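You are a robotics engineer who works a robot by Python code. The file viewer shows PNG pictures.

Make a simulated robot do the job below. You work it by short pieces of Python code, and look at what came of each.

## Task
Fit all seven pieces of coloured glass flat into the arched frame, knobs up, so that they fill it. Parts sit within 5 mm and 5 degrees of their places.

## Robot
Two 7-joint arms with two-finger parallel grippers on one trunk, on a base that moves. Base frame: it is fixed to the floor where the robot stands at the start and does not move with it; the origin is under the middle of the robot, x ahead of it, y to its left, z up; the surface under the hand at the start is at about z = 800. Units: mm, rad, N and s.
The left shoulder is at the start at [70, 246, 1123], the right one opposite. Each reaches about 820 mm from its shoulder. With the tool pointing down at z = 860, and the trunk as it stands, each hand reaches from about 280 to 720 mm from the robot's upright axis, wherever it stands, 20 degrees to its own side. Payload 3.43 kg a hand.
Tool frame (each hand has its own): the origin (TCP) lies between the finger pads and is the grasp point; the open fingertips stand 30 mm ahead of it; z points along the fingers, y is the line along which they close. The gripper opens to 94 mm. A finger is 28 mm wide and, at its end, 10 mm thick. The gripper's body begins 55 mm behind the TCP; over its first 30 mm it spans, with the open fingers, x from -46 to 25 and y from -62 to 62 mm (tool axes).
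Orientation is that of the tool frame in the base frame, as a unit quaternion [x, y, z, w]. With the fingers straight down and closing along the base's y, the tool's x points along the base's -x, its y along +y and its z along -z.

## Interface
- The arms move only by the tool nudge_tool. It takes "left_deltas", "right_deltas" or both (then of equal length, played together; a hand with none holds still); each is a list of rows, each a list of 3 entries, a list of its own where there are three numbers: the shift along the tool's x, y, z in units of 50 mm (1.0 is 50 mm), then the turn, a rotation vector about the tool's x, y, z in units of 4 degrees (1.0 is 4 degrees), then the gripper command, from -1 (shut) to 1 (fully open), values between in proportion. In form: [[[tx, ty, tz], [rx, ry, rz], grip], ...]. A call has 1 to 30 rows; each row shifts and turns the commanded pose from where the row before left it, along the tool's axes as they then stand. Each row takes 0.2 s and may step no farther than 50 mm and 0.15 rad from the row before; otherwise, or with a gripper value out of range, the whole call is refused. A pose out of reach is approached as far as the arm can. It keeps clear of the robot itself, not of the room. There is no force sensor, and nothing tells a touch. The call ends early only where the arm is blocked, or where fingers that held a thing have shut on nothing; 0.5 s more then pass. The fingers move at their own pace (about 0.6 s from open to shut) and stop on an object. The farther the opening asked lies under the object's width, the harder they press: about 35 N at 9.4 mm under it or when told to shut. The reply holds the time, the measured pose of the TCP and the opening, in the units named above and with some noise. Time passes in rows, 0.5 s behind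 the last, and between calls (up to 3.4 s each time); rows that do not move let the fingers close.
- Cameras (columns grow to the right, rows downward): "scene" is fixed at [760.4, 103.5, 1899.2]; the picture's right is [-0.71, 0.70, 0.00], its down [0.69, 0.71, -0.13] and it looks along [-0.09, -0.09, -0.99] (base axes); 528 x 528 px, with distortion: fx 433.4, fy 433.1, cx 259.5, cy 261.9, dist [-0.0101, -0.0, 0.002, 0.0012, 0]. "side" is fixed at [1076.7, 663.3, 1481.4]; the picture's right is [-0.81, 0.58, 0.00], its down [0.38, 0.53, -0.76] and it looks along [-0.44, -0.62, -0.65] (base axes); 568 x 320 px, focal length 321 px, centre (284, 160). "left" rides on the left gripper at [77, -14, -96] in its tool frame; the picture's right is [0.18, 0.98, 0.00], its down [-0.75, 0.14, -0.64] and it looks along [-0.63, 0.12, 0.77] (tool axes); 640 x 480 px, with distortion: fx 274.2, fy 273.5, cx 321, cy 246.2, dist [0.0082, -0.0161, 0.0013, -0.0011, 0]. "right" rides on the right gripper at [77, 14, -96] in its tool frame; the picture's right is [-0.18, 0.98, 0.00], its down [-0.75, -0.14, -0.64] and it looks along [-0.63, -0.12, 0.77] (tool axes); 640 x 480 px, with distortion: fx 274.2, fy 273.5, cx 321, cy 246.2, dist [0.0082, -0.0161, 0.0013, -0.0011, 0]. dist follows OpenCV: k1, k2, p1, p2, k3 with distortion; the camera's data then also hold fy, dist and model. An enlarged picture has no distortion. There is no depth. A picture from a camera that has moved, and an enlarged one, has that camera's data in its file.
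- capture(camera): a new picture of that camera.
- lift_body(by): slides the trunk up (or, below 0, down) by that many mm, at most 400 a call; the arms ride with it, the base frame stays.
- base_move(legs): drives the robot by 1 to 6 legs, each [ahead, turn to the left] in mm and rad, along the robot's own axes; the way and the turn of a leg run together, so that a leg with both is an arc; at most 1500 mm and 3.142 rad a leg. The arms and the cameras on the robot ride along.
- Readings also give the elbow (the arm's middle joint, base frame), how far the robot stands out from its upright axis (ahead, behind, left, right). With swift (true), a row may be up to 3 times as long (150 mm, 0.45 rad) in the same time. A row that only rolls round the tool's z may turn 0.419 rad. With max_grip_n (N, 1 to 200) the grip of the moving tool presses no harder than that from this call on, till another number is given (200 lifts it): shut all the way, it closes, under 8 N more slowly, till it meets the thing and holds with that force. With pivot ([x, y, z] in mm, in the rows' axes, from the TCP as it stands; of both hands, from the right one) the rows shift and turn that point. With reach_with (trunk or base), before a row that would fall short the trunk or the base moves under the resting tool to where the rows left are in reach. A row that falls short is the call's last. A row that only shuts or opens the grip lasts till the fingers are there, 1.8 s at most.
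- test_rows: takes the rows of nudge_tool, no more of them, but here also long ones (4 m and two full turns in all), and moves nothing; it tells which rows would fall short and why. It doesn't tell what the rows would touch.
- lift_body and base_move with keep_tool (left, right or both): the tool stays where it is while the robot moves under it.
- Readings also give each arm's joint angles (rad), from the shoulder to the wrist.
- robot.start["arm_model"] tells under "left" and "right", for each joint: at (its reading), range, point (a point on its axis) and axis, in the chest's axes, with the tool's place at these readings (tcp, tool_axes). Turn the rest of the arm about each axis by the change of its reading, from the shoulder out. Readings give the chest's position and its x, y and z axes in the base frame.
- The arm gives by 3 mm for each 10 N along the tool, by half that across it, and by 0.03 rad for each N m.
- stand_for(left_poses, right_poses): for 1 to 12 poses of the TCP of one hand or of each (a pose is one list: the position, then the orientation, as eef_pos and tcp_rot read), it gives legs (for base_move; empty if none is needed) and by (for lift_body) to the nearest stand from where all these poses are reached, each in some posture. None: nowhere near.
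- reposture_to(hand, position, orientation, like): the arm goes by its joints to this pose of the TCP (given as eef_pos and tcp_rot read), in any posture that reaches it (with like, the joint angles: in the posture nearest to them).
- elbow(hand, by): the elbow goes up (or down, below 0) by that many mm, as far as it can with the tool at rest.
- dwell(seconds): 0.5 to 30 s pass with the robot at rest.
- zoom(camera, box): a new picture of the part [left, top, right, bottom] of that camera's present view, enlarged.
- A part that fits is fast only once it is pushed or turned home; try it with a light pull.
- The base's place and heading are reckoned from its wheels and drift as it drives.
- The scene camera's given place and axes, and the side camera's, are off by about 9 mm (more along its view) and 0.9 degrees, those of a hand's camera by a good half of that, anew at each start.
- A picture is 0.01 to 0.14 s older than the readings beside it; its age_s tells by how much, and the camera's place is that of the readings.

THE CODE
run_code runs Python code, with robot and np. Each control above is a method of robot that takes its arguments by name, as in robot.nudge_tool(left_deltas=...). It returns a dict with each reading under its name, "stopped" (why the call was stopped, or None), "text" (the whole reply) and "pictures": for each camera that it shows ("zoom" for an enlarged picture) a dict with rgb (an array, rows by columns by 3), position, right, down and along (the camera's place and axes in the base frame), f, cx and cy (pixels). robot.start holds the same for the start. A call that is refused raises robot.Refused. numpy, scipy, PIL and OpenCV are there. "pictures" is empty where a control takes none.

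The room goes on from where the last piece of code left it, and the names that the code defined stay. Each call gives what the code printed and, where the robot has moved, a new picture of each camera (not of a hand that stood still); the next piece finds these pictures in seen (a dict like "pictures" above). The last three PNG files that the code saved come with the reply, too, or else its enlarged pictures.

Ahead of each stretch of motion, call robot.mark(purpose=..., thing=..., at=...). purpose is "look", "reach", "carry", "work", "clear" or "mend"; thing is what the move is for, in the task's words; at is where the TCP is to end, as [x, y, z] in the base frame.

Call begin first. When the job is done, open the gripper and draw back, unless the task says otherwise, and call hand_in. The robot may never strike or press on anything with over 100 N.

Request:
begin()

```text
The code runs in /workdir/runs/start0.
time: 0.0
left_eef_pos: [511.2, 225.3, 1072.0]
left_tcp_rot: [-0.001, 1.0, 0.0, 0.0]
left_width: 94.0
left_joint angles: [2.726, 0.312, 0.314, 1.681, -0.047, -1.382, 0.754]
left_elbow: [206.6, 325.4, 1369.8]
right_eef_pos: [391.6, -163.7, 1082.5]
right_tcp_rot: [-0.001, 1.0, 0.001, 0.001]
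right_width: 94.3
right_joint angles: [2.841, 0.62, 0.661, 2.103, -0.272, -1.499, 1.3]
right_elbow: [163.6, -396.9, 1356.5]
trunk travel left (down, up): [-703.0, 137.0]
robot x, y, heading: [-2.4, -0.4, -0.002]
stands out: [571.0, 272.0, 395.0, 476.0]
chest position: [0.5, 0.2, 1123.8]
chest axes: [[1.0, 0.0, -0.0001], [0.0, 1.0, 0.0], [0.0001, 0.0, 1.0]]
at 0 s; pictures: scene, right, left, side
```

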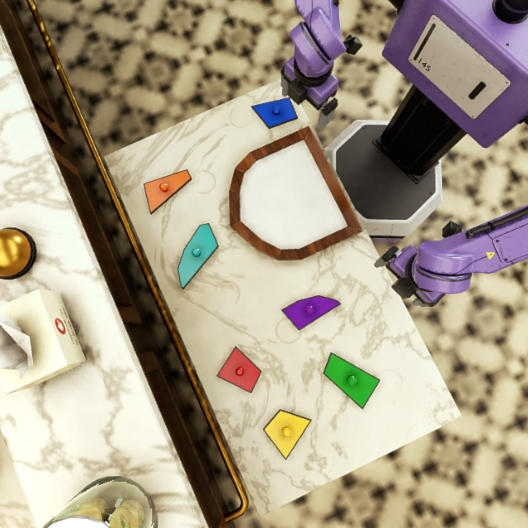

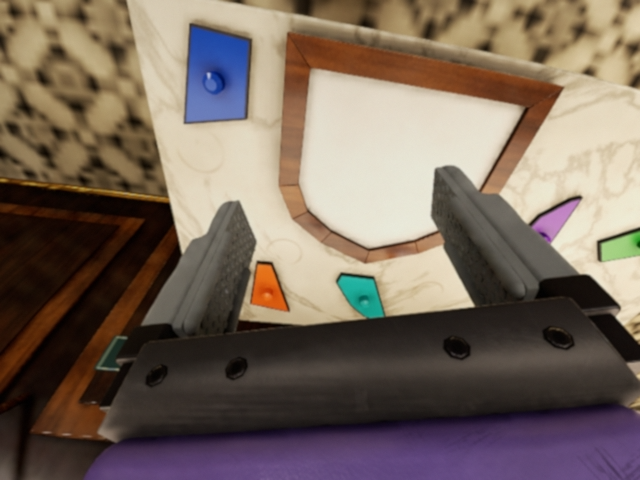

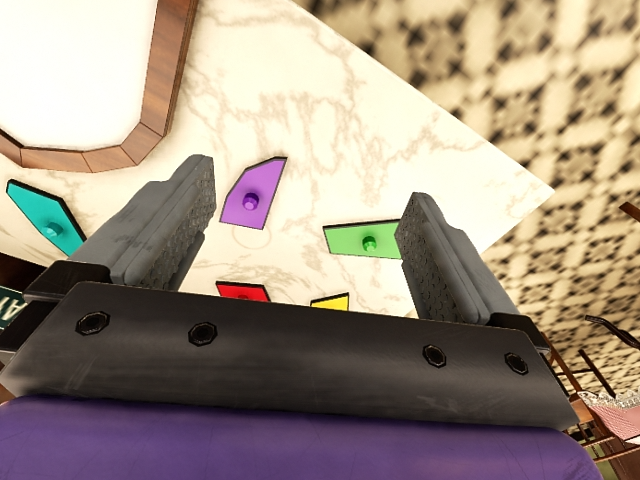

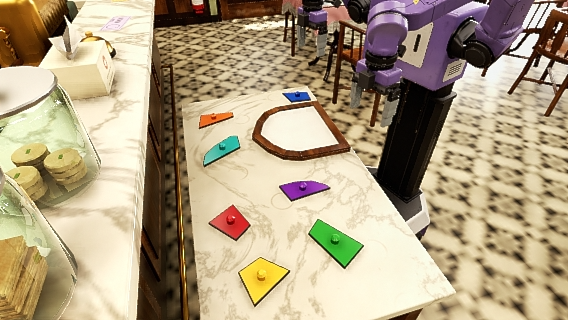

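```python
import cv2, json, pickle
from PIL import Image
S=robot.start
print(S.keys())
for k,v in S.items():
    if k not in('pictures','text'): print(k,v)
for k,p in S['pictures'].items():
    print(k,{a:(b if a!='rgb' else b.shape) for a,b in p.items()})
r=robot.zoom(camera='scene',box=[215,110,375,270])
print(r.keys()); 
p=r['pictures']['zoom']
print({a:(b if a!='rgb' else b.shape) for a,b in p.items()})
print(r['text'])
```

```text
dict_keys(['stopped', 'text', 'time', 'left_eef_pos', 'left_tcp_rot', 'left_width', 'left_joint angles', 'left_elbow', 'right_eef_pos', 'right_tcp_rot', 'right_width', 'right_joint angles', 'right_elbow', 'trunk travel left (down, up)', 'robot x, y, heading', 'stands out', 'chest position', 'chest axes', 'pictures', 'arm_model'])
stopped None
time 0.0
left_eef_pos [511.2, 225.3, 1072.0]
left_tcp_rot [-0.001, 1.0, 0.0, 0.0]
left_width 94.0
left_joint angles [2.726, 0.312, 0.314, 1.681, -0.047, -1.382, 0.754]
left_elbow [206.6, 325.4, 1369.8]
right_eef_pos [391.6, -163.7, 1082.5]
right_tcp_rot [-0.001, 1.0, 0.001, 0.001]
right_width 94.3
right_joint angles [2.841, 0.62, 0.661, 2.103, -0.272, -1.499, 1.3]
right_elbow [163.6, -396.9, 1356.5]
trunk travel left (down, up) [-703.0, 137.0]
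robot x, y, heading [-2.4, -0.4, -0.002]
stands out [571.0, 272.0, 395.0, 476.0]
chest position [0.5, 0.2, 1123.8]
chest axes [[1.0, 0.0, -0.0001], [0.0, 1.0, 0.0], [0.0001, 0.0, 1.0]]
arm_model {'left': {'at': [2.7262, 0.31189, 0.31364, 1.68023, -0.04712, -1.38178, 0.75328], 'range': [[-1.15192, 2.96706], [-0.40143, 2.56563], [-2.56563, 2.56563], [0.03491, 2.51327], [-2.86234, 2.86234], [-2.86234, 2.86234], [-3.00197, 3.00197]], 'point': [[69.9, 177.1, 0.1], [69.9, 246.3, 0.1], [103.2, 272.9, 75.7], [208.0, 326.4, 243.4], [314.4, 299.7, 226.3], [510.3, 225.7, 137.5], [510.3, 225.7, 82.5]], 'axis': [[0.0, -1.0, 0.0], [-0.915, 0.0, 0.4034], [-0.384, -0.3069, -0.8709], [0.1645, 0.9053, -0.3915], [-0.8612, 0.3253, 0.3904], [-0.5927, -0.6315, 0.4999], [-0.0006, 0.0001, 1.0]], 'slides': [False, False, False, False, False, False, False], 'tcp': [510.4, 225.7, -52.5], 'tool_axes': [[-1.0, 0.0002, -0.0006], [0.0002, 1.0, -0.0001], [0.0006, -0.0001, -1.0]]}, 'right': {'at': [2.84105, 0.61907, 0.662, 2.1033, -0.27157, -1.49871, 1.29992], 'range': [[-1.15192, 2.96706], [-0.40143, 2.56563], [-2.56563, 2.56563], [0.03491, 2.51327], [-2.86234, 2.86234], [-2.86234, 2.86234], [-3.00197, 3.00197]], 'point': [[69.9, -177.1, 0.1], [69.9, -246.3, 0.1], [90.8, -296.7, 67.6], [165.1, -399.4, 228.5], [250.3, -329.0, 217.6], [390.8, -163.9, 148.8], [390.9, -163.9, 93.8]], 'axis': [[0.0, -1.0, 0.0], [0.9552, 0.0, -0.2959], [0.241, -0.5803, 0.7779], [-0.4517, 0.6423, 0.6191], [0.6177, 0.7259, -0.3025], [0.8353, -0.2298, -0.4994], [0.0012, 0.0012, -1.0]], 'slides': [False, False, False, False, False, False, False], 'tcp': [391.0, -163.7, -41.2], 'tool_axes': [[-1.0, -0.0015, -0.0012], [-0.0015, 1.0, 0.0012], [0.0012, 0.0012, -1.0]]}}
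scene {'position': array([ 760.4,  103.5, 1899.2]), 'right': array([-0.7135,  0.7006,  0.    ]), 'down': array([ 0.6949,  0.7077, -0.1278]), 'along': array([-0.0895, -0.0912, -0.9918]), 'f': 433.4, 'cx': 259.5, 'cy': 261.9, 'fy': 433.1, 'dist': array([-0.0101, -0.    ,  0.002 ,  0.0012,  0.    ]), 'model': 'radial', 'age_s': 0.108, 'rgb': (528, 528, 3)}
right {'position': array([ 314.9, -149.6, 1178. ]), 'right': array([0.1823, 0.9833, 0.0021]), 'down': array([ 0.7526, -0.1409,  0.6433]), 'along': array([ 0.6328, -0.1157, -0.7656]), 'f': 274.2, 'cx': 321.0, 'cy': 246.2, 'fy': 273.5, 'dist': array([ 0.0082, -0.0161,  0.0013, -0.0011,  0.    ]), 'model': 'radial', 'age_s': 0.121, 'rgb': (480, 640, 3)}
left {'position': array([ 433.2,  211.5, 1167.8]), 'right': array([-1.860e-01,  9.825e-01,  4.000e-04]), 'down': array([0.7534, 0.1424, 0.6421]), 'along': array([ 0.6307,  0.1198, -0.7667]), 'f': 274.2, 'cx': 321.0, 'cy': 246.2, 'fy': 273.5, 'dist': array([ 0.0082, -0.0161,  0.0013, -0.0011,  0.    ]), 'model': 'radial', 'age_s': 0.112, 'rgb': (480, 640, 3)}
side {'position': array([1076.7,  663.3, 1481.4]), 'right': array([-0.8146,  0.58  ,  0.    ]), 'down': array([ 0.3782,  0.5312, -0.7581]), 'along': array([-0.4397, -0.6176, -0.6521]), 'f': 320.8, 'cx': 284.0, 'cy': 160.0, 'age_s': 0.136, 'rgb': (320, 568, 3)}
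dict_keys(['stopped', 'text', '3.28 times; it has an f, cx and cy of its own', 'pictures'])
{'position': array([ 760.4,  103.5, 1899.2]), 'right': array([-0.7135,  0.7006,  0.    ]), 'down': array([ 0.6949,  0.7077, -0.1278]), 'along': array([-0.0895, -0.0912, -0.9918]), 'f': 1423.7, 'cx': 147.3, 'cy': 501.2, 'age_s': 0.108, 'rgb': (528, 528, 3)}
3.28 times; it has an f, cx and cy of its own
at 0 s; pictures: 002_zoom.png
```

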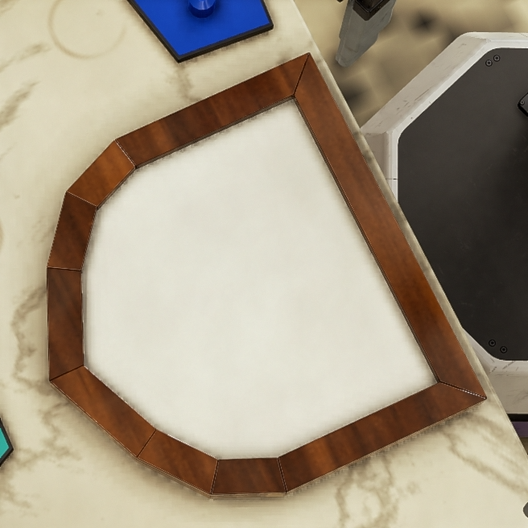

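```python
Z={}
def zm(cam,cx,cy,w,h=None):
    h=h or w
    r=robot.zoom(camera=cam,box=[int(cx-w/2),int(cy-h/2),int(cx+w/2),int(cy+h/2)])
    return r['pictures']['zoom']
sc={'blue':(275,112),'orange':(167,190),'cyan':(198,255),'purple':(311,311),'red':(240,370),'green':(352,380),'yellow':(287,433)}
for k,(x,y) in sc.items():
    Z['scene',k]=zm('scene',x,y,88)
Z['scene','frame']=p
def save(name,ims,cols=None):
    ims=[i['rgb'] if isinstance(i,dict) else i for i in ims]
    cols=cols or len(ims)
    h=max(i.shape[0] for i in ims);w=max(i.shape[1] for i in ims)
    rows=(len(ims)+cols-1)//cols
    out=np.zeros((rows*h,cols*w,3),np.uint8)
    for n,i in enumerate(ims):
        out[(n//cols)*h:(n//cols)*h+i.shape[0],(n%cols)*w:(n%cols)*w+i.shape[1]]=i
    Image.fromarray(out).save(name)
names=list(sc)
save('a.png',[Z['scene',k] for k in names[:4]],2)
save('b.png',[Z['scene',k] for k in names[4:]],2)
```

```text
at 0 s; pictures: a.png, b.png
```

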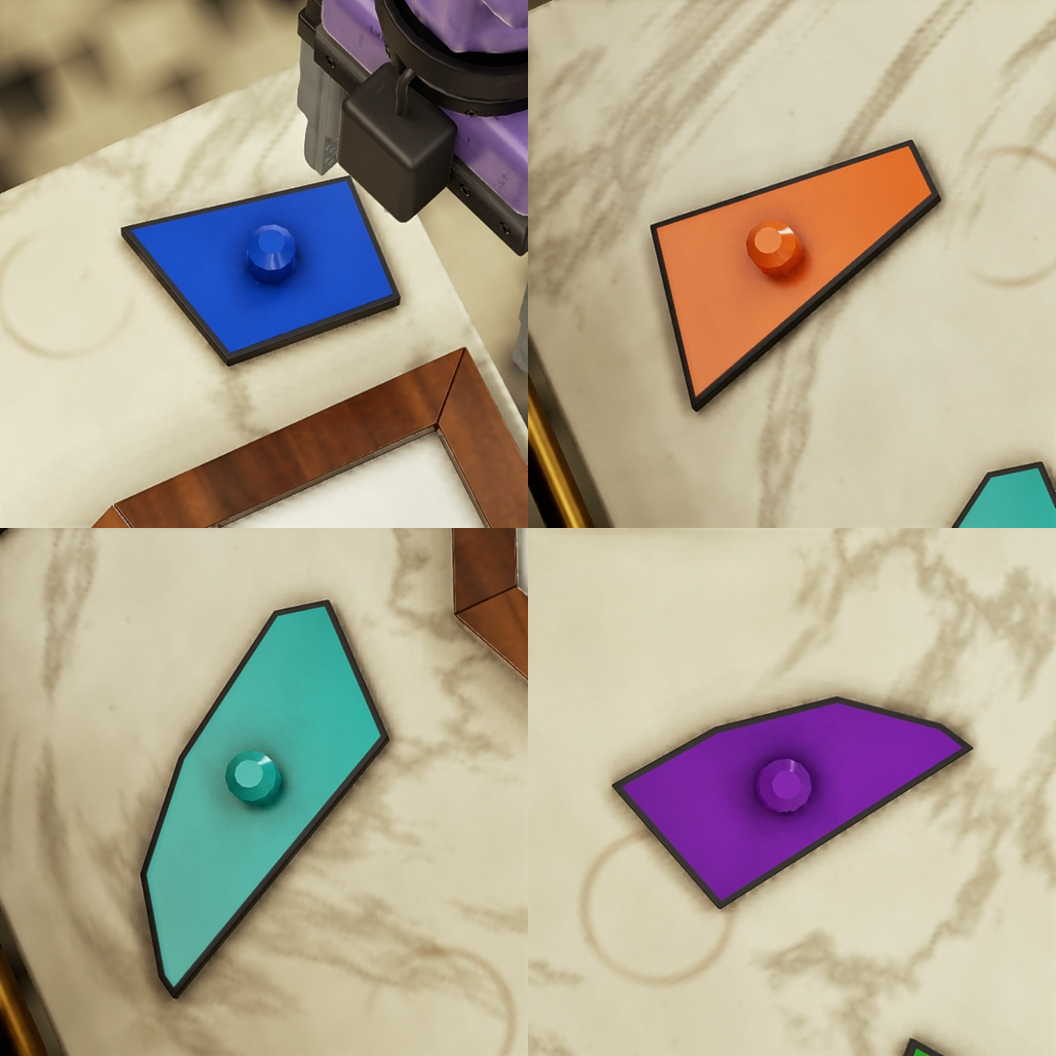

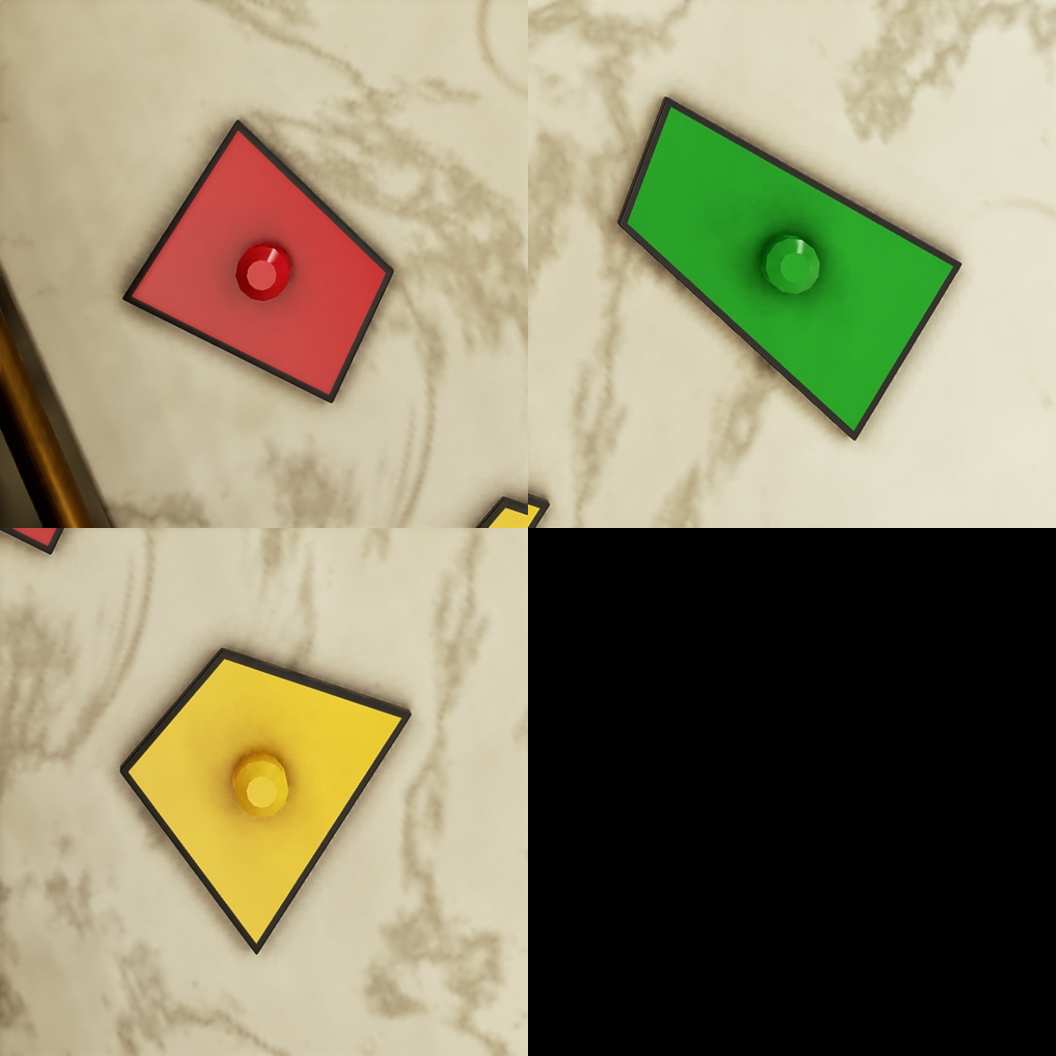

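```python
sd={'blue':(297,97),'orange':(215,119),'cyan':(222,150),'purple':(304,189),'red':(230,221),'green':(335,242),'yellow':(263,280)}
for k,(x,y) in sd.items():
    Z['side',k]=zm('side',x,y,106 if k in('green','yellow') else 96,60 if k in('green','yellow') else 54)
Z['side','frame']=zm('side',302,130,124,70)
save('a.png',[Z['side',k] for k in names+['frame']],2)
Z['right','blue']=zm('right',217,76,160,120)
Z['right','orange']=zm('right',270,286,106,80)
Z['right','cyan']=zm('right',362,296,106,80)
Z['right','frame']=zm('right',420,145,320,240)
Z['left','purple']=zm('left',252,193,120,90)
Z['left','green']=zm('left',364,240,106,80)
Z['left','cyan']=zm('left',60,215,120,90)
Z['left','frame']=zm('left',125,94,250,188)
save('b.png',[Z['right',k] for k in ['blue','orange','cyan','frame']],2)
save('c.png',[Z['left',k] for k in ['purple','green','cyan','frame']],2)
```

```text
at 0 s; pictures: a.png, b.png, c.png
```

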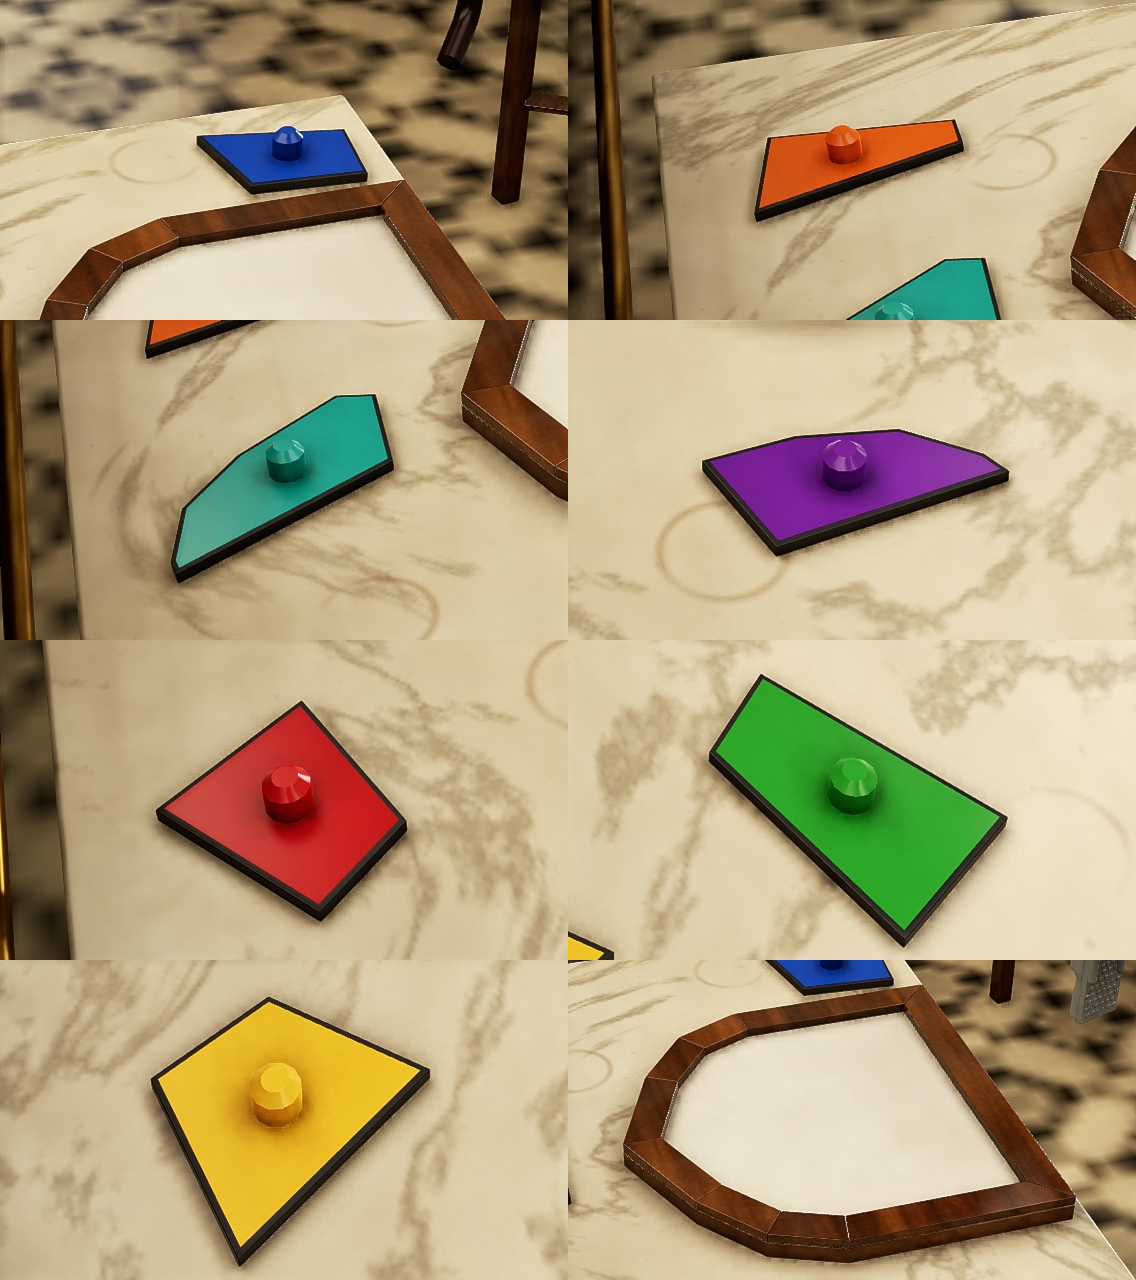

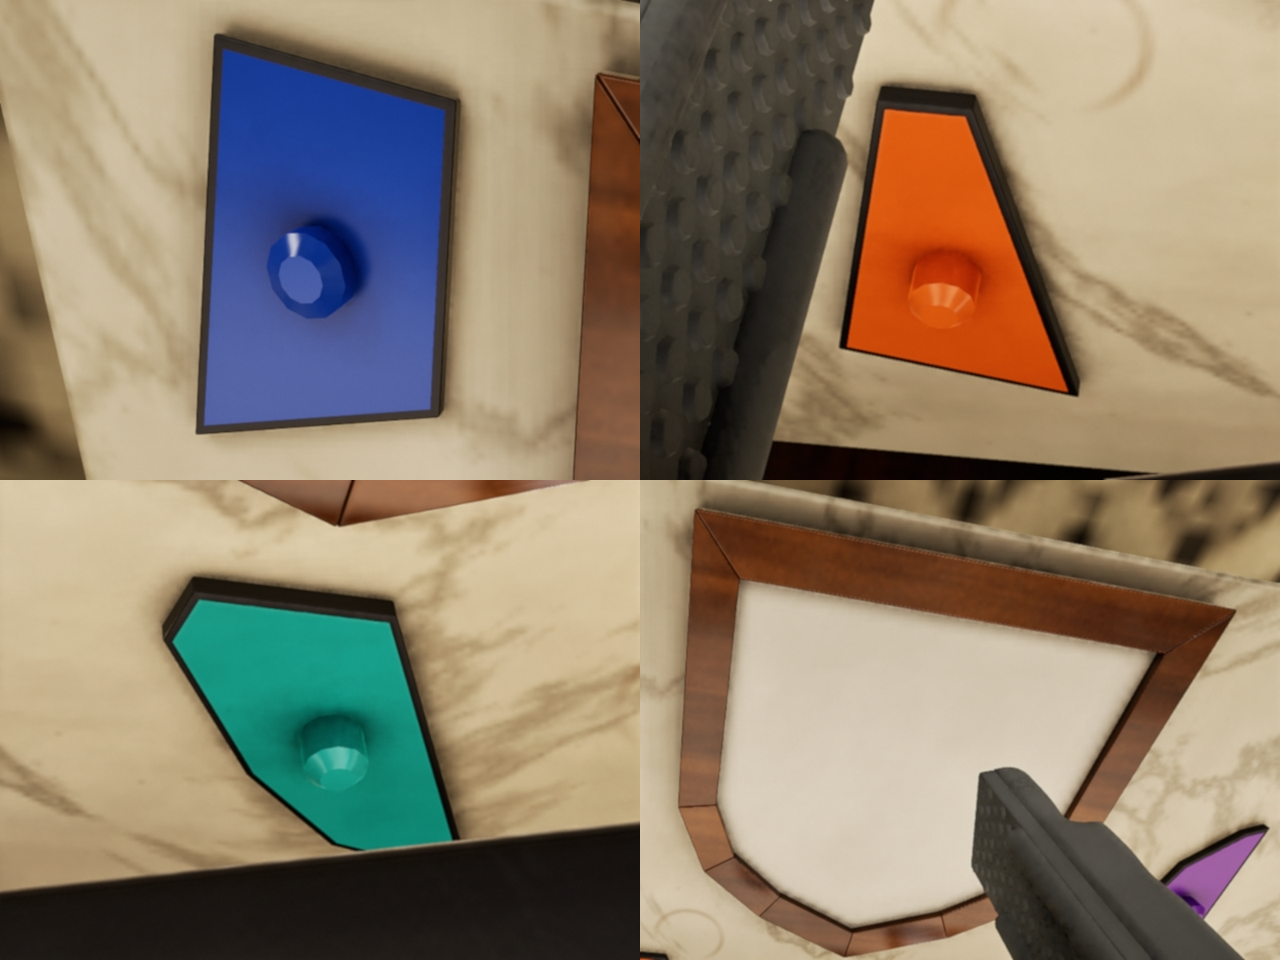

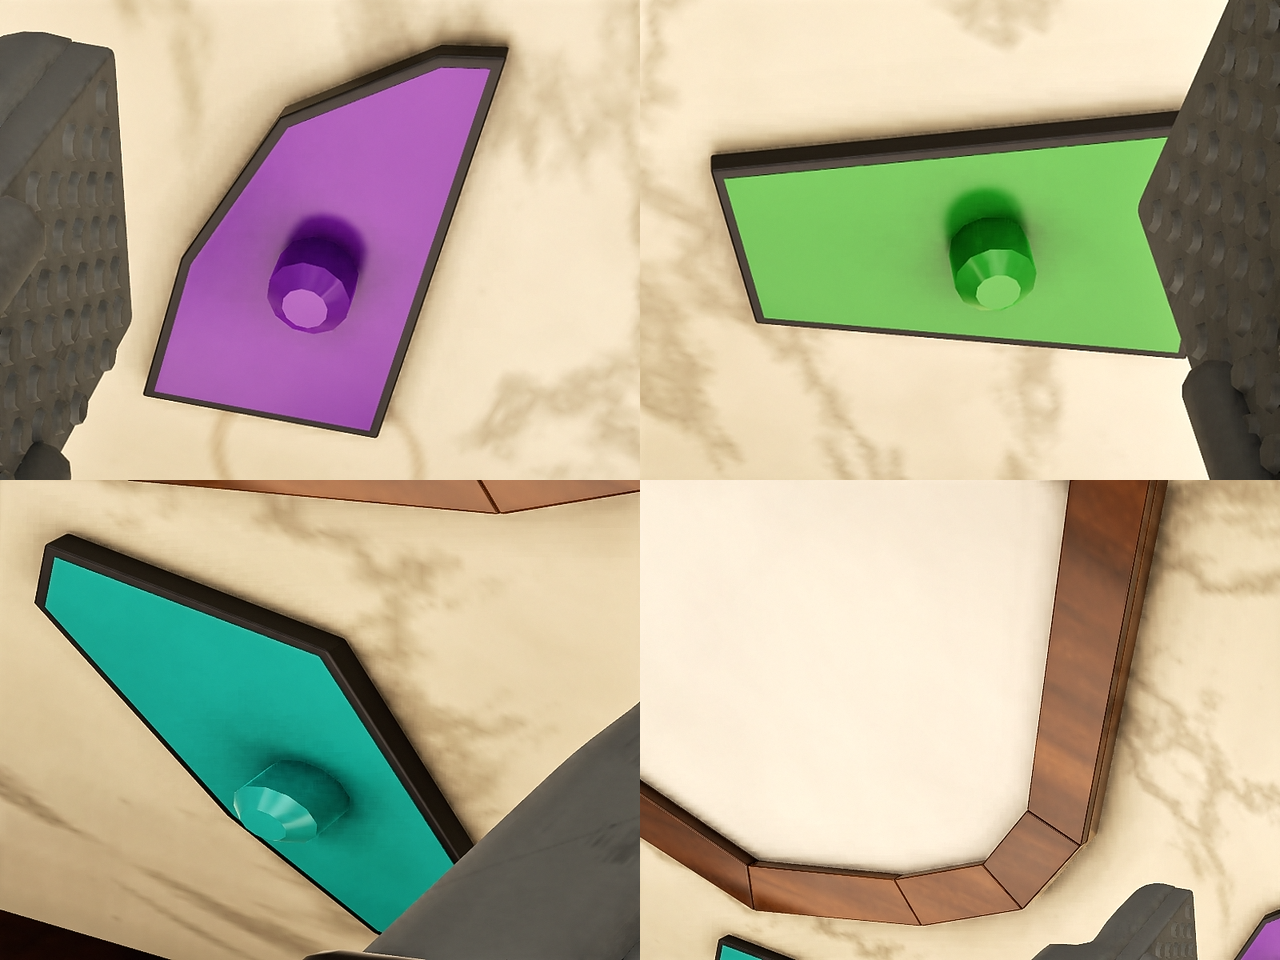

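```python
from scipy.spatial.transform import Rotation as Rot
from scipy.optimize import least_squares
from scipy import ndimage as ndi
np.set_printoptions(precision=2,suppress=True,linewidth=160)
def camR(p):
    M=np.stack([p['right'],p['down'],p['along']],1)
    u,s,vt=np.linalg.svd(M); return u@vt
def bp0(p,uv,z):
    uv=np.atleast_2d(np.array(uv,float))
    d=np.c_[(uv[:,0]-p['cx'])/p['f'],(uv[:,1]-p['cy'])/p.get('fy',p['f']),np.ones(len(uv))]@camR(p).T
    t=(z-p['position'][2])/d[:,2]
    return p['position']+d*t[:,None]
# inner colored corners in scene zooms
px={'blue':[(131,233),(346,182),(394,294),(231,353)],
'orange':[(657-528,230),(909-528,148),(932-528,194),(697-528,398)],
'cyan':[(278,615-528),(325,606-528),(381,737-528),(175,988-528),(164,972-528),(147,875-528),(184,760-528)],
'purple':[(621-528,787-528),(716-528,734-528),(836-528,703-528),(939-528,729-528),(962-528,746-528),(721-528,901-528)],
'red':[(239,129),(386,273),(329,395),(132,296)],
'green':[(671-528,106),(952-528,267),(853-528,430),(627-528,222)],
'yellow':[(225,659-528),(403,717-528),(256,944-528),(128,771-528)],
'frame':[(294,97),(439,382),(279,457),(217,459),(155,429),(84,365),(82,270),(98,209),(135,168)],
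'frameo':[(308,53),(486,398),(286,492),(211,494),(139,456),(50,380),(48,267),(67,192),(116,140)]}
P0={}
for k in px:
    P0[k]=bp0(Z['scene','frame' if k.startswith('frame') else k],px[k],808 if not k.startswith('frame') else 815)[:,:2]
def area(P): return 0.5*np.sum(P[:,0]*np.roll(P[:,1],-1)-P[:,1]*np.roll(P[:,0],-1))
for k in P0:
    if area(P0[k])<0: P0[k]=P0[k][::-1].copy()
def offset(P,d):
    n=len(P);E=np.roll(P,-1,0)-P;E/=np.linalg.norm(E,axis=1)[:,None];N=np.c_[E[:,1],-E[:,0]]
    out=[]
    for i in range(n):
        A=np.array([N[i-1],N[i]]);out.append(P[i]+np.linalg.solve(A,[d,d]))
    return np.array(out)
def desc(P):
    E=np.roll(P,-1,0)-P;L=np.linalg.norm(E,axis=1);a=np.degrees(np.arctan2(E[:,1],E[:,0]))
    ang=180-((a-np.roll(a,1)+180)%360-180)
    return L,ang,a
tot=0
for k in P0:
    Q=offset(P0[k],2.2) if not k.startswith('frame') else P0[k]
    L,ang,a=desc(Q)
    print(k,'c',Q.mean(0),'area',area(Q));print('  L',L,'\n  ang',ang,'\n  dir',a)
    if not k.startswith('frame'): tot+=area(Q)
print(tot);print(P0['frame'])
```

```text
blue c [ 346.73 -251.92] area 6184.581930837929
  L [ 81.8   61.19 104.86  77.01] 
  ang [107.52  89.21  97.5   65.77] 
  dir [ 156.32 -112.89  -30.39   83.84]
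orange c [ 692.39 -305.25] area 6760.096351441462
  L [140.37  26.89 119.11  83.2 ] 
  ang [ 62.39 105.7   97.98  93.94] 
  dir [ 177.96 -107.73  -25.71   60.35]
cyan c [ 769.91 -127.9 ] area 8744.380443259572
  L [ 52.2   42.92  11.66 141.15  65.16  23.2   75.23] 
  ang [164.74 152.31 155.84  73.94 117.94 102.4  132.82] 
  dir [  29.04   56.73   80.88 -173.06 -111.    -33.4    13.79]
purple c [646.6  176.05] area 6591.833243976158
  L [125.13  15.45  45.27  52.91  48.59  67.12] 
  ang [ 98.95  69.09 157.36 151.4  165.48  77.71] 
  dir [167.78 -81.32 -58.68 -30.08 -15.56  86.73]
red c [884.39 165.53] area 6423.747986740753
  L [94.63 57.69 88.3  85.22] 
  ang [ 83.17  89.61 108.15  79.07] 
  dir [ 109.55 -160.06  -88.21   12.72]
green c [707.17 363.15] area 8769.43350805626
  L [126.21  82.06 135.48  54.43] 
  ang [110.24  80.95  86.27  82.54] 
  dir [  93.09 -167.85  -74.12   23.34]
yellow c [904.39 338.43] area 6999.696549098517
  L [ 88.84 112.28  79.83  62.11] 
  ang [100.35  72.07  72.99 114.59] 
  dir [  83.08 -168.98  -61.97    3.44]
frame c [530.87 -73.91] area 53635.62677847072
  L [ 44.49  51.06  76.08  74.78  53.22  47.83 138.09 256.11 139.65] 
  ang [155.84 153.05 164.52 133.98 163.69 151.97 156.61  89.95  90.4 ] 
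  dir [   4.6    31.55   47.03   93.05  109.36  137.39  160.78 -109.16  -19.56]
frameo c [537.23 -76.46] area 79831.47274286152
  L [ 57.64  62.72  90.4   91.37  62.74  57.66 172.39 311.28 169.75] 
  ang [157.34 151.31 165.17 132.32 167.28 150.35 156.3   89.76  90.17] 
  dir [   3.5    32.19   47.02   94.7   107.42  137.06  160.77 -109.    -19.17]
50473.77001341065
[[ 483.14 -192.79]
 [ 527.49 -189.23]
 [ 571.   -162.51]
 [ 622.86 -106.84]
 [ 618.88  -32.17]
 [ 601.23   18.05]
 [ 566.03   50.43]
 [ 435.63   95.88]
 [ 351.55 -146.03]]
at 0 s; pictures: none, as the robot has not moved
```

```python
a=zm('side',400,220,284,160); b=zm('side',426,280,142,80); c=zm('side',426,80,284,160);d=zm('side',200,240,284,160)
save('a.png',[a,b,c,d],2)
e=zm('scene',400,150,256); f=zm('scene',400,400,256)
save('b.png',[e,f])
g=zm('left',480,120,320,240); h=zm('right',160,120,320,240)
save('c.png',[g,h])
p=S['pictures']['scene']
T=bp0(p,[(104,157),(283,82),(460,414),(262,513)],800);print(T)
print(bp0(p,[(325,150),(357,120),(440,172),(440,205),(410,232),(372,235)],250))
```

```text
[[ 758.32 -484.49  800.  ]
 [ 272.29 -303.01  800.  ]
 [ 574.23  613.99  800.  ]
 [1079.3   436.74  800.  ]]
[[ 112.11 -185.73  250.  ]
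 [ -68.96 -183.72  250.  ]
 [-146.69  195.25  250.  ]
 [ -48.08  285.54  250.  ]
 [ 114.02  276.72  250.  ]
 [ 227.53  181.81  250.  ]]
at 0 s; pictures: a.png, b.png, c.png
```

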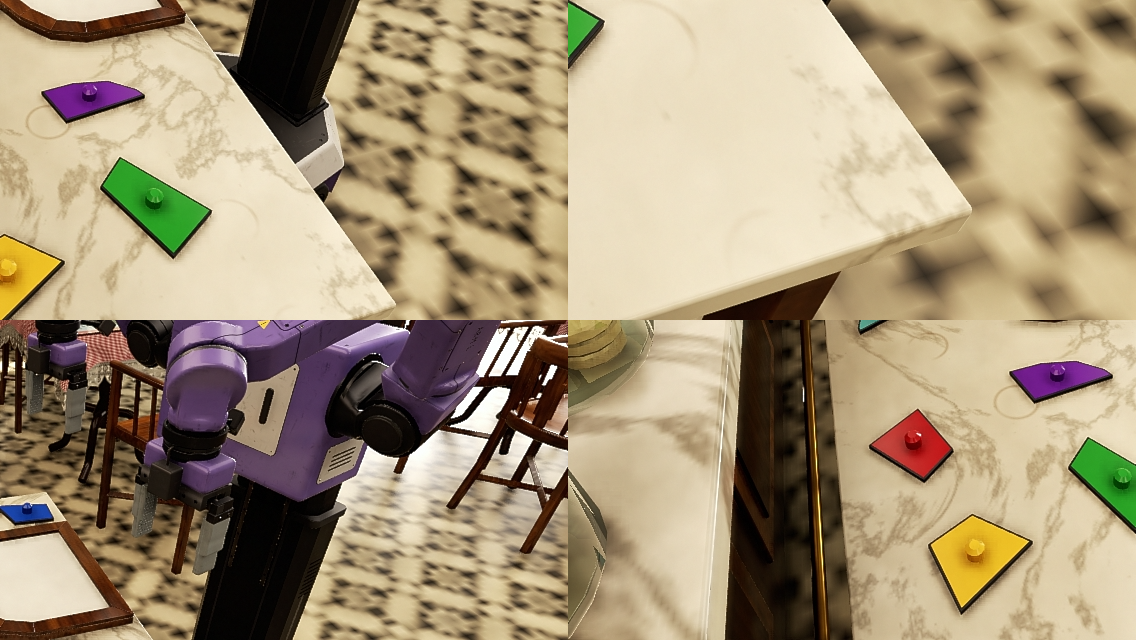

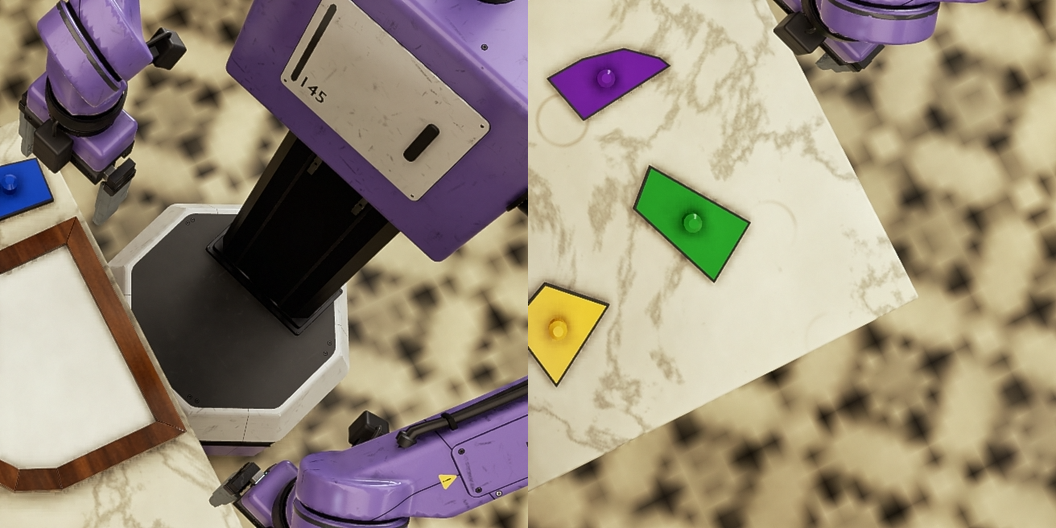

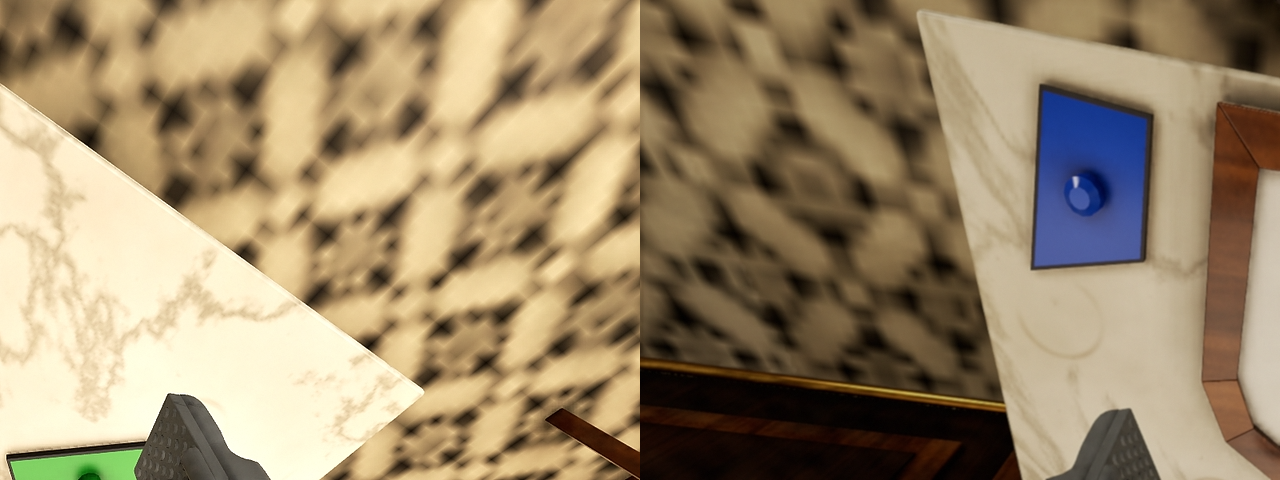

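```python
for i,(x,y) in enumerate([(280,160),(330,215),(265,225)]):
    Z['scene','f%d'%i]=zm('scene',x,y,88)
save('a.png',[Z['scene','f%d'%i] for i in range(3)],3)
for i,(x,y) in enumerate([(310,68),(527,105),(305,205),(368,245)]):
    Z['right','f%d'%i]=zm('right',x,y,106,80)
save('b.png',[Z['right','f%d'%i] for i in range(4)],2)
for i,(x,y) in enumerate([(135,135),(54,150)]):
    Z['left','f%d'%i]=zm('left',x,y,106,80)
for i,(x,y) in enumerate([(295,122),(308,137)]):
    Z['side','f%d'%i]=zm('side',x,y,96,54)
save('c.png',[Z['left','f0'],Z['left','f1'],Z['side','f0'],Z['side','f1']],2)
```

```text
at 0 s; pictures: a.png, b.png, c.png
```

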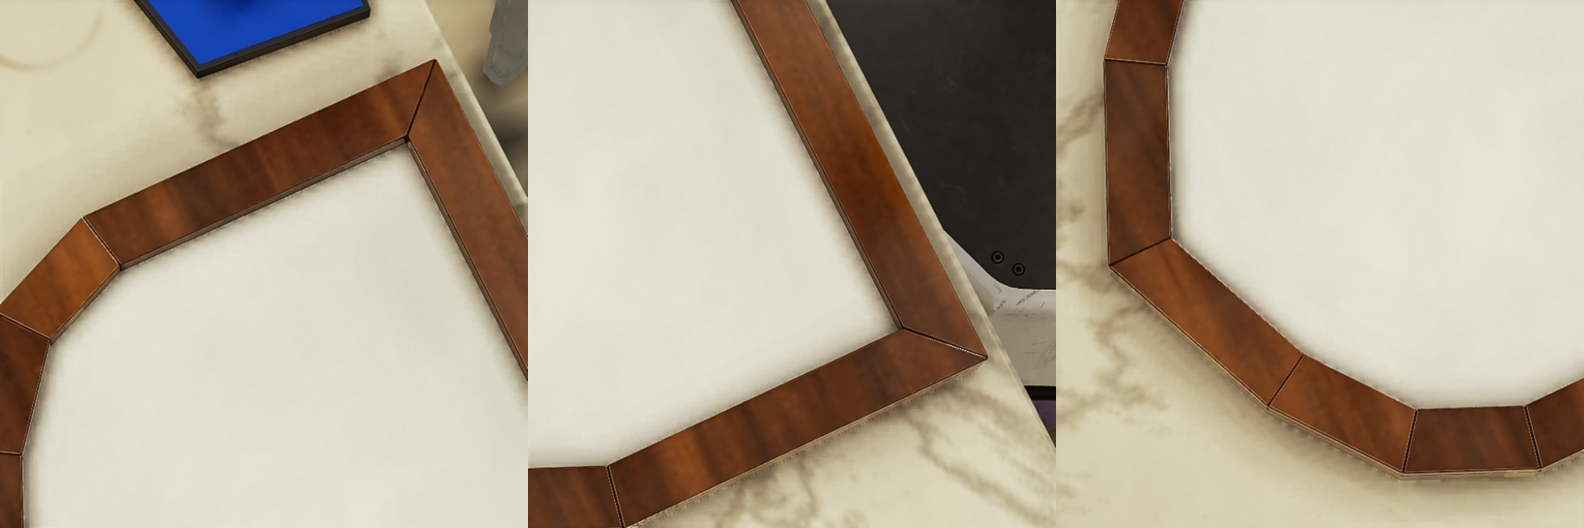

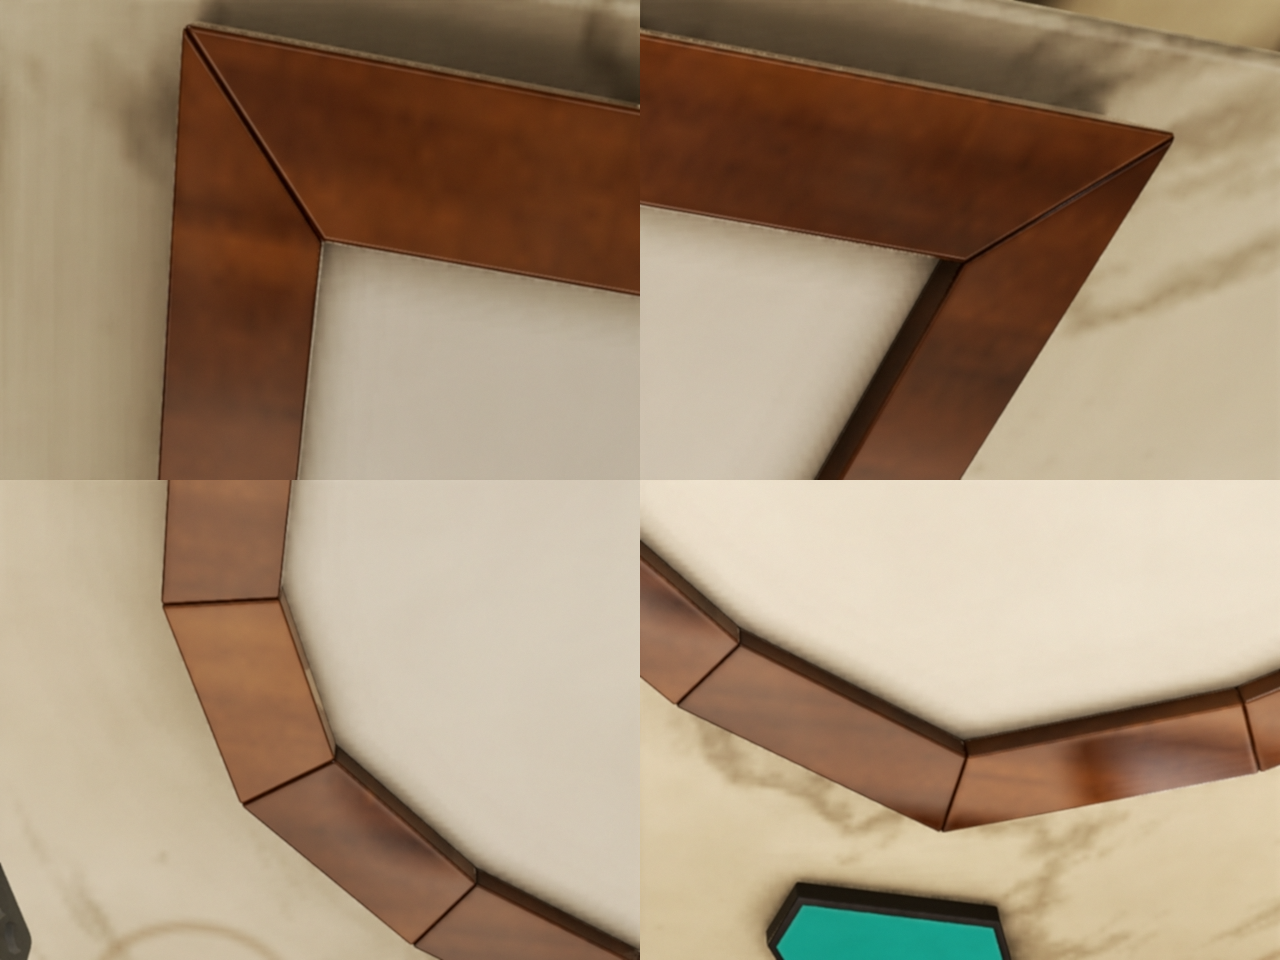

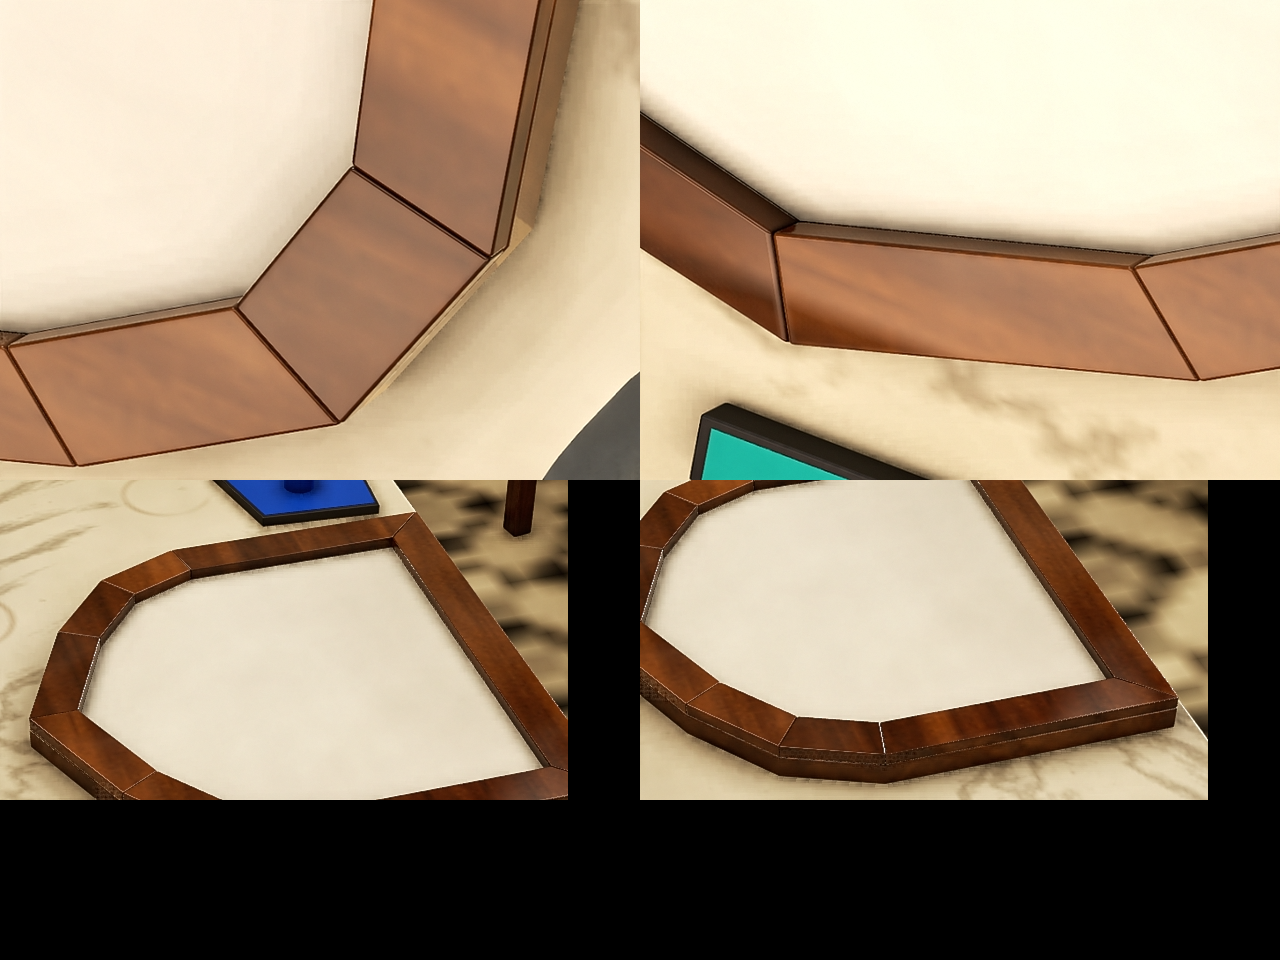

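```python
HUE={'blue':(225,18),'orange':(20,12),'cyan':(170,20),'purple':(288,22),'red':(358,14),'green':(118,25),'yellow':(47,9)}
def colmask(rgb,k):
    hsv=cv2.cvtColor(cv2.GaussianBlur(rgb,(0,0),0.8).astype(np.float32)/255,cv2.COLOR_RGB2HSV)
    h,w=HUE[k];dh=np.abs((hsv[...,0]-h+180)%360-180)
    smin={'yellow':0.52,'orange':0.5}.get(k,0.25); vmin={'orange':0.62,'yellow':0.6}.get(k,0.27)
    return (dh<w)&(hsv[...,1]>smin)&(hsv[...,2]>vmin)
def pose_of(p,c6):
    R=camR(p); return p['position']+R@c6[:3], R@Rot.from_rotvec(c6[3:]).as_matrix()
def proj(p,pose,X):
    Y=(np.atleast_2d(X)-pose[0])@pose[1]
    x=Y[:,0]/Y[:,2];y=Y[:,1]/Y[:,2]
    if 'dist' in p:
        k1,k2,p1,p2,k3=p['dist'];r2=x*x+y*y;g=1+k1*r2+k2*r2*r2
        x,y=x*g+2*p1*x*y+p2*(r2+2*x*x),y*g+p1*(r2+2*y*y)+2*p2*x*y
    return np.c_[x*p['f']+p['cx'],y*p.get('fy',p['f'])+p['cy']]
def bp(p,pose,uv,z):
    uv=np.atleast_2d(np.array(uv,float))
    d=np.c_[(uv[:,0]-p['cx'])/p['f'],(uv[:,1]-p['cy'])/p.get('fy',p['f']),np.ones(len(uv))]@pose[1].T
    t=(z-pose[0][2])/d[:,2]
    return pose[0]+d*t[:,None]
def z3(P,z): return np.c_[P,np.full(len(P),z)]
def align_shift(mask,uv,maxs=90):
    H,W=mask.shape;m=maxs
    T=np.zeros((H+2*m,W+2*m),np.float32);cv2.fillPoly(T,[np.round(uv+m).astype(np.int32)],1)
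    T=T-0.7*(cv2.dilate(T,np.ones((9,9)))-T)
    r=cv2.matchTemplate(T,mask.astype(np.float32),cv2.TM_CCORR)
    j,i=np.unravel_index(np.argmax(r),r.shape); return np.array([m-i,m-j],float)
def piece_edges(p,k,uv,win=8,step=5,marg=6):
    rgb=p['rgb'];H,W=rgb.shape[:2];mask=colmask(rgb,k).astype(np.float32)
    ch=np.argmax(rgb[mask>0].mean(0)) if mask.sum()>0 else 0
    I=rgb[...,ch].astype(np.float32)
    sg=np.sign(area(uv));out=[]
    ts=np.arange(-win-5,win+5.01,0.25)
    for i in range(len(uv)):
        a,b=uv[i],uv[(i+1)%len(uv)];L=np.linalg.norm(b-a);e=(b-a)/L;n=np.array([e[1],-e[0]])*sg
        if L<2*marg+2: continue
        pts=[]
        for s in np.linspace(marg,L-marg,max(3,int((L-2*marg)/step))):
            q=a+e*s+ts[:,None]*n
            if q.min()<1 or q[:,0].max()>W-2 or q[:,1].max()>H-2: continue
            m=ndi.map_coordinates(mask,[q[:,1],q[:,0]],order=1)
            idx=np.where((m[:-1]>=.5)&(m[1:]<.5)&(np.abs(ts[:-1])<=win))[0]
            if not len(idx): continue
            j=idx[np.argmin(np.abs(ts[idx]))]
            v=np.mean([ndi.map_coordinates(I,[q[:,1]+e[1]*d,q[:,0]+e[0]*d],order=1) for d in(-1,0,1)],0)
            hi=np.median(v[max(0,j-20):j-10]);lo=v[j:j+14].min()
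            if hi-lo<35: continue
            h=(hi+lo)/2;c=np.where((v[:-1]>=h)&(v[1:]<h))[0]
            if not len(c): continue
            c=c[np.argmin(np.abs(c-j))]
            if abs(c-j)>10: continue
            pts.append((s,ts[c]+0.25*(v[c]-h)/(v[c]-v[c+1])))
        pts=linefilter(np.array(pts))
        for s,t in pts: out.append((i,*(a+e*s+n*t)))
    return np.array(out).reshape(-1,3)
def linefilter(pts,tol=0.6,slope=0.08):
    if len(pts)<3: return []
    best=None;rng=np.random.default_rng(0)
    for _ in range(60):
        i,j=rng.choice(len(pts),2,replace=False)
        m=(pts[j,1]-pts[i,1])/(pts[j,0]-pts[i,0])
        if abs(m)>slope: continue
        inl=np.abs(pts[:,1]-pts[i,1]-m*(pts[:,0]-pts[i,0]))<tol
        if best is None or inl.sum()>best.sum(): best=inl
    if best is None or best.sum()<3: return []
    return pts[best]
def draw(p,polys=(),pts=None):
    im=p['rgb'].copy()
    for uv in polys: cv2.polylines(im,[np.round(np.clip(uv,-5000,5000)*16).astype(np.int32)],True,(255,0,255),1,cv2.LINE_AA,4)
    if pts is not None:
        for q in pts: cv2.circle(im,(int(round(q[-2])),int(round(q[-1]))),1,(255,255,255),-1)
    return im
C={c:np.zeros(6) for c in('scene','side','left','right')}
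E={};ims=[]
for (c,k),p in Z.items():
    if k in names:
        uv=proj(p,pose_of(p,C[c]),z3(P0[k],808))
        sh=align_shift(colmask(p['rgb'],k),uv)
        E[c,k]=piece_edges(p,k,uv+sh,win=9)
        print(c,k,sh,len(E[c,k]))
        ims.append(cv2.resize(draw(p,[uv+sh],E[c,k]),None,fx=.6,fy=.6,interpolation=cv2.INTER_AREA))
save('a.png',ims,5)
```

```text
scene blue [-1. -2.] 122
scene orange [-1. -2.] 148
scene cyan [-1. -1.] 168
scene purple [0. 0.] 143
scene red [-1.  0.] 140
scene green [0. 1.] 178
scene yellow [-1.  0.] 153
side blue [ -9. -18.] 55
side orange [ -8. -17.] 81
side cyan [ -7. -19.] 98
side purple [-11. -26.] 114
side red [ -7. -29.] 115
side green [-17. -35.] 145
side yellow [ -8. -34.] 138
right blue [-80.  29.] 193
right orange [-63.  40.] 154
right cyan [-51.  37.] 138
left purple [-90. -36.] 132
left green [-90. -17.] 182
left cyan [-90.  26.] 64
at 0 s; pictures: a.png
```

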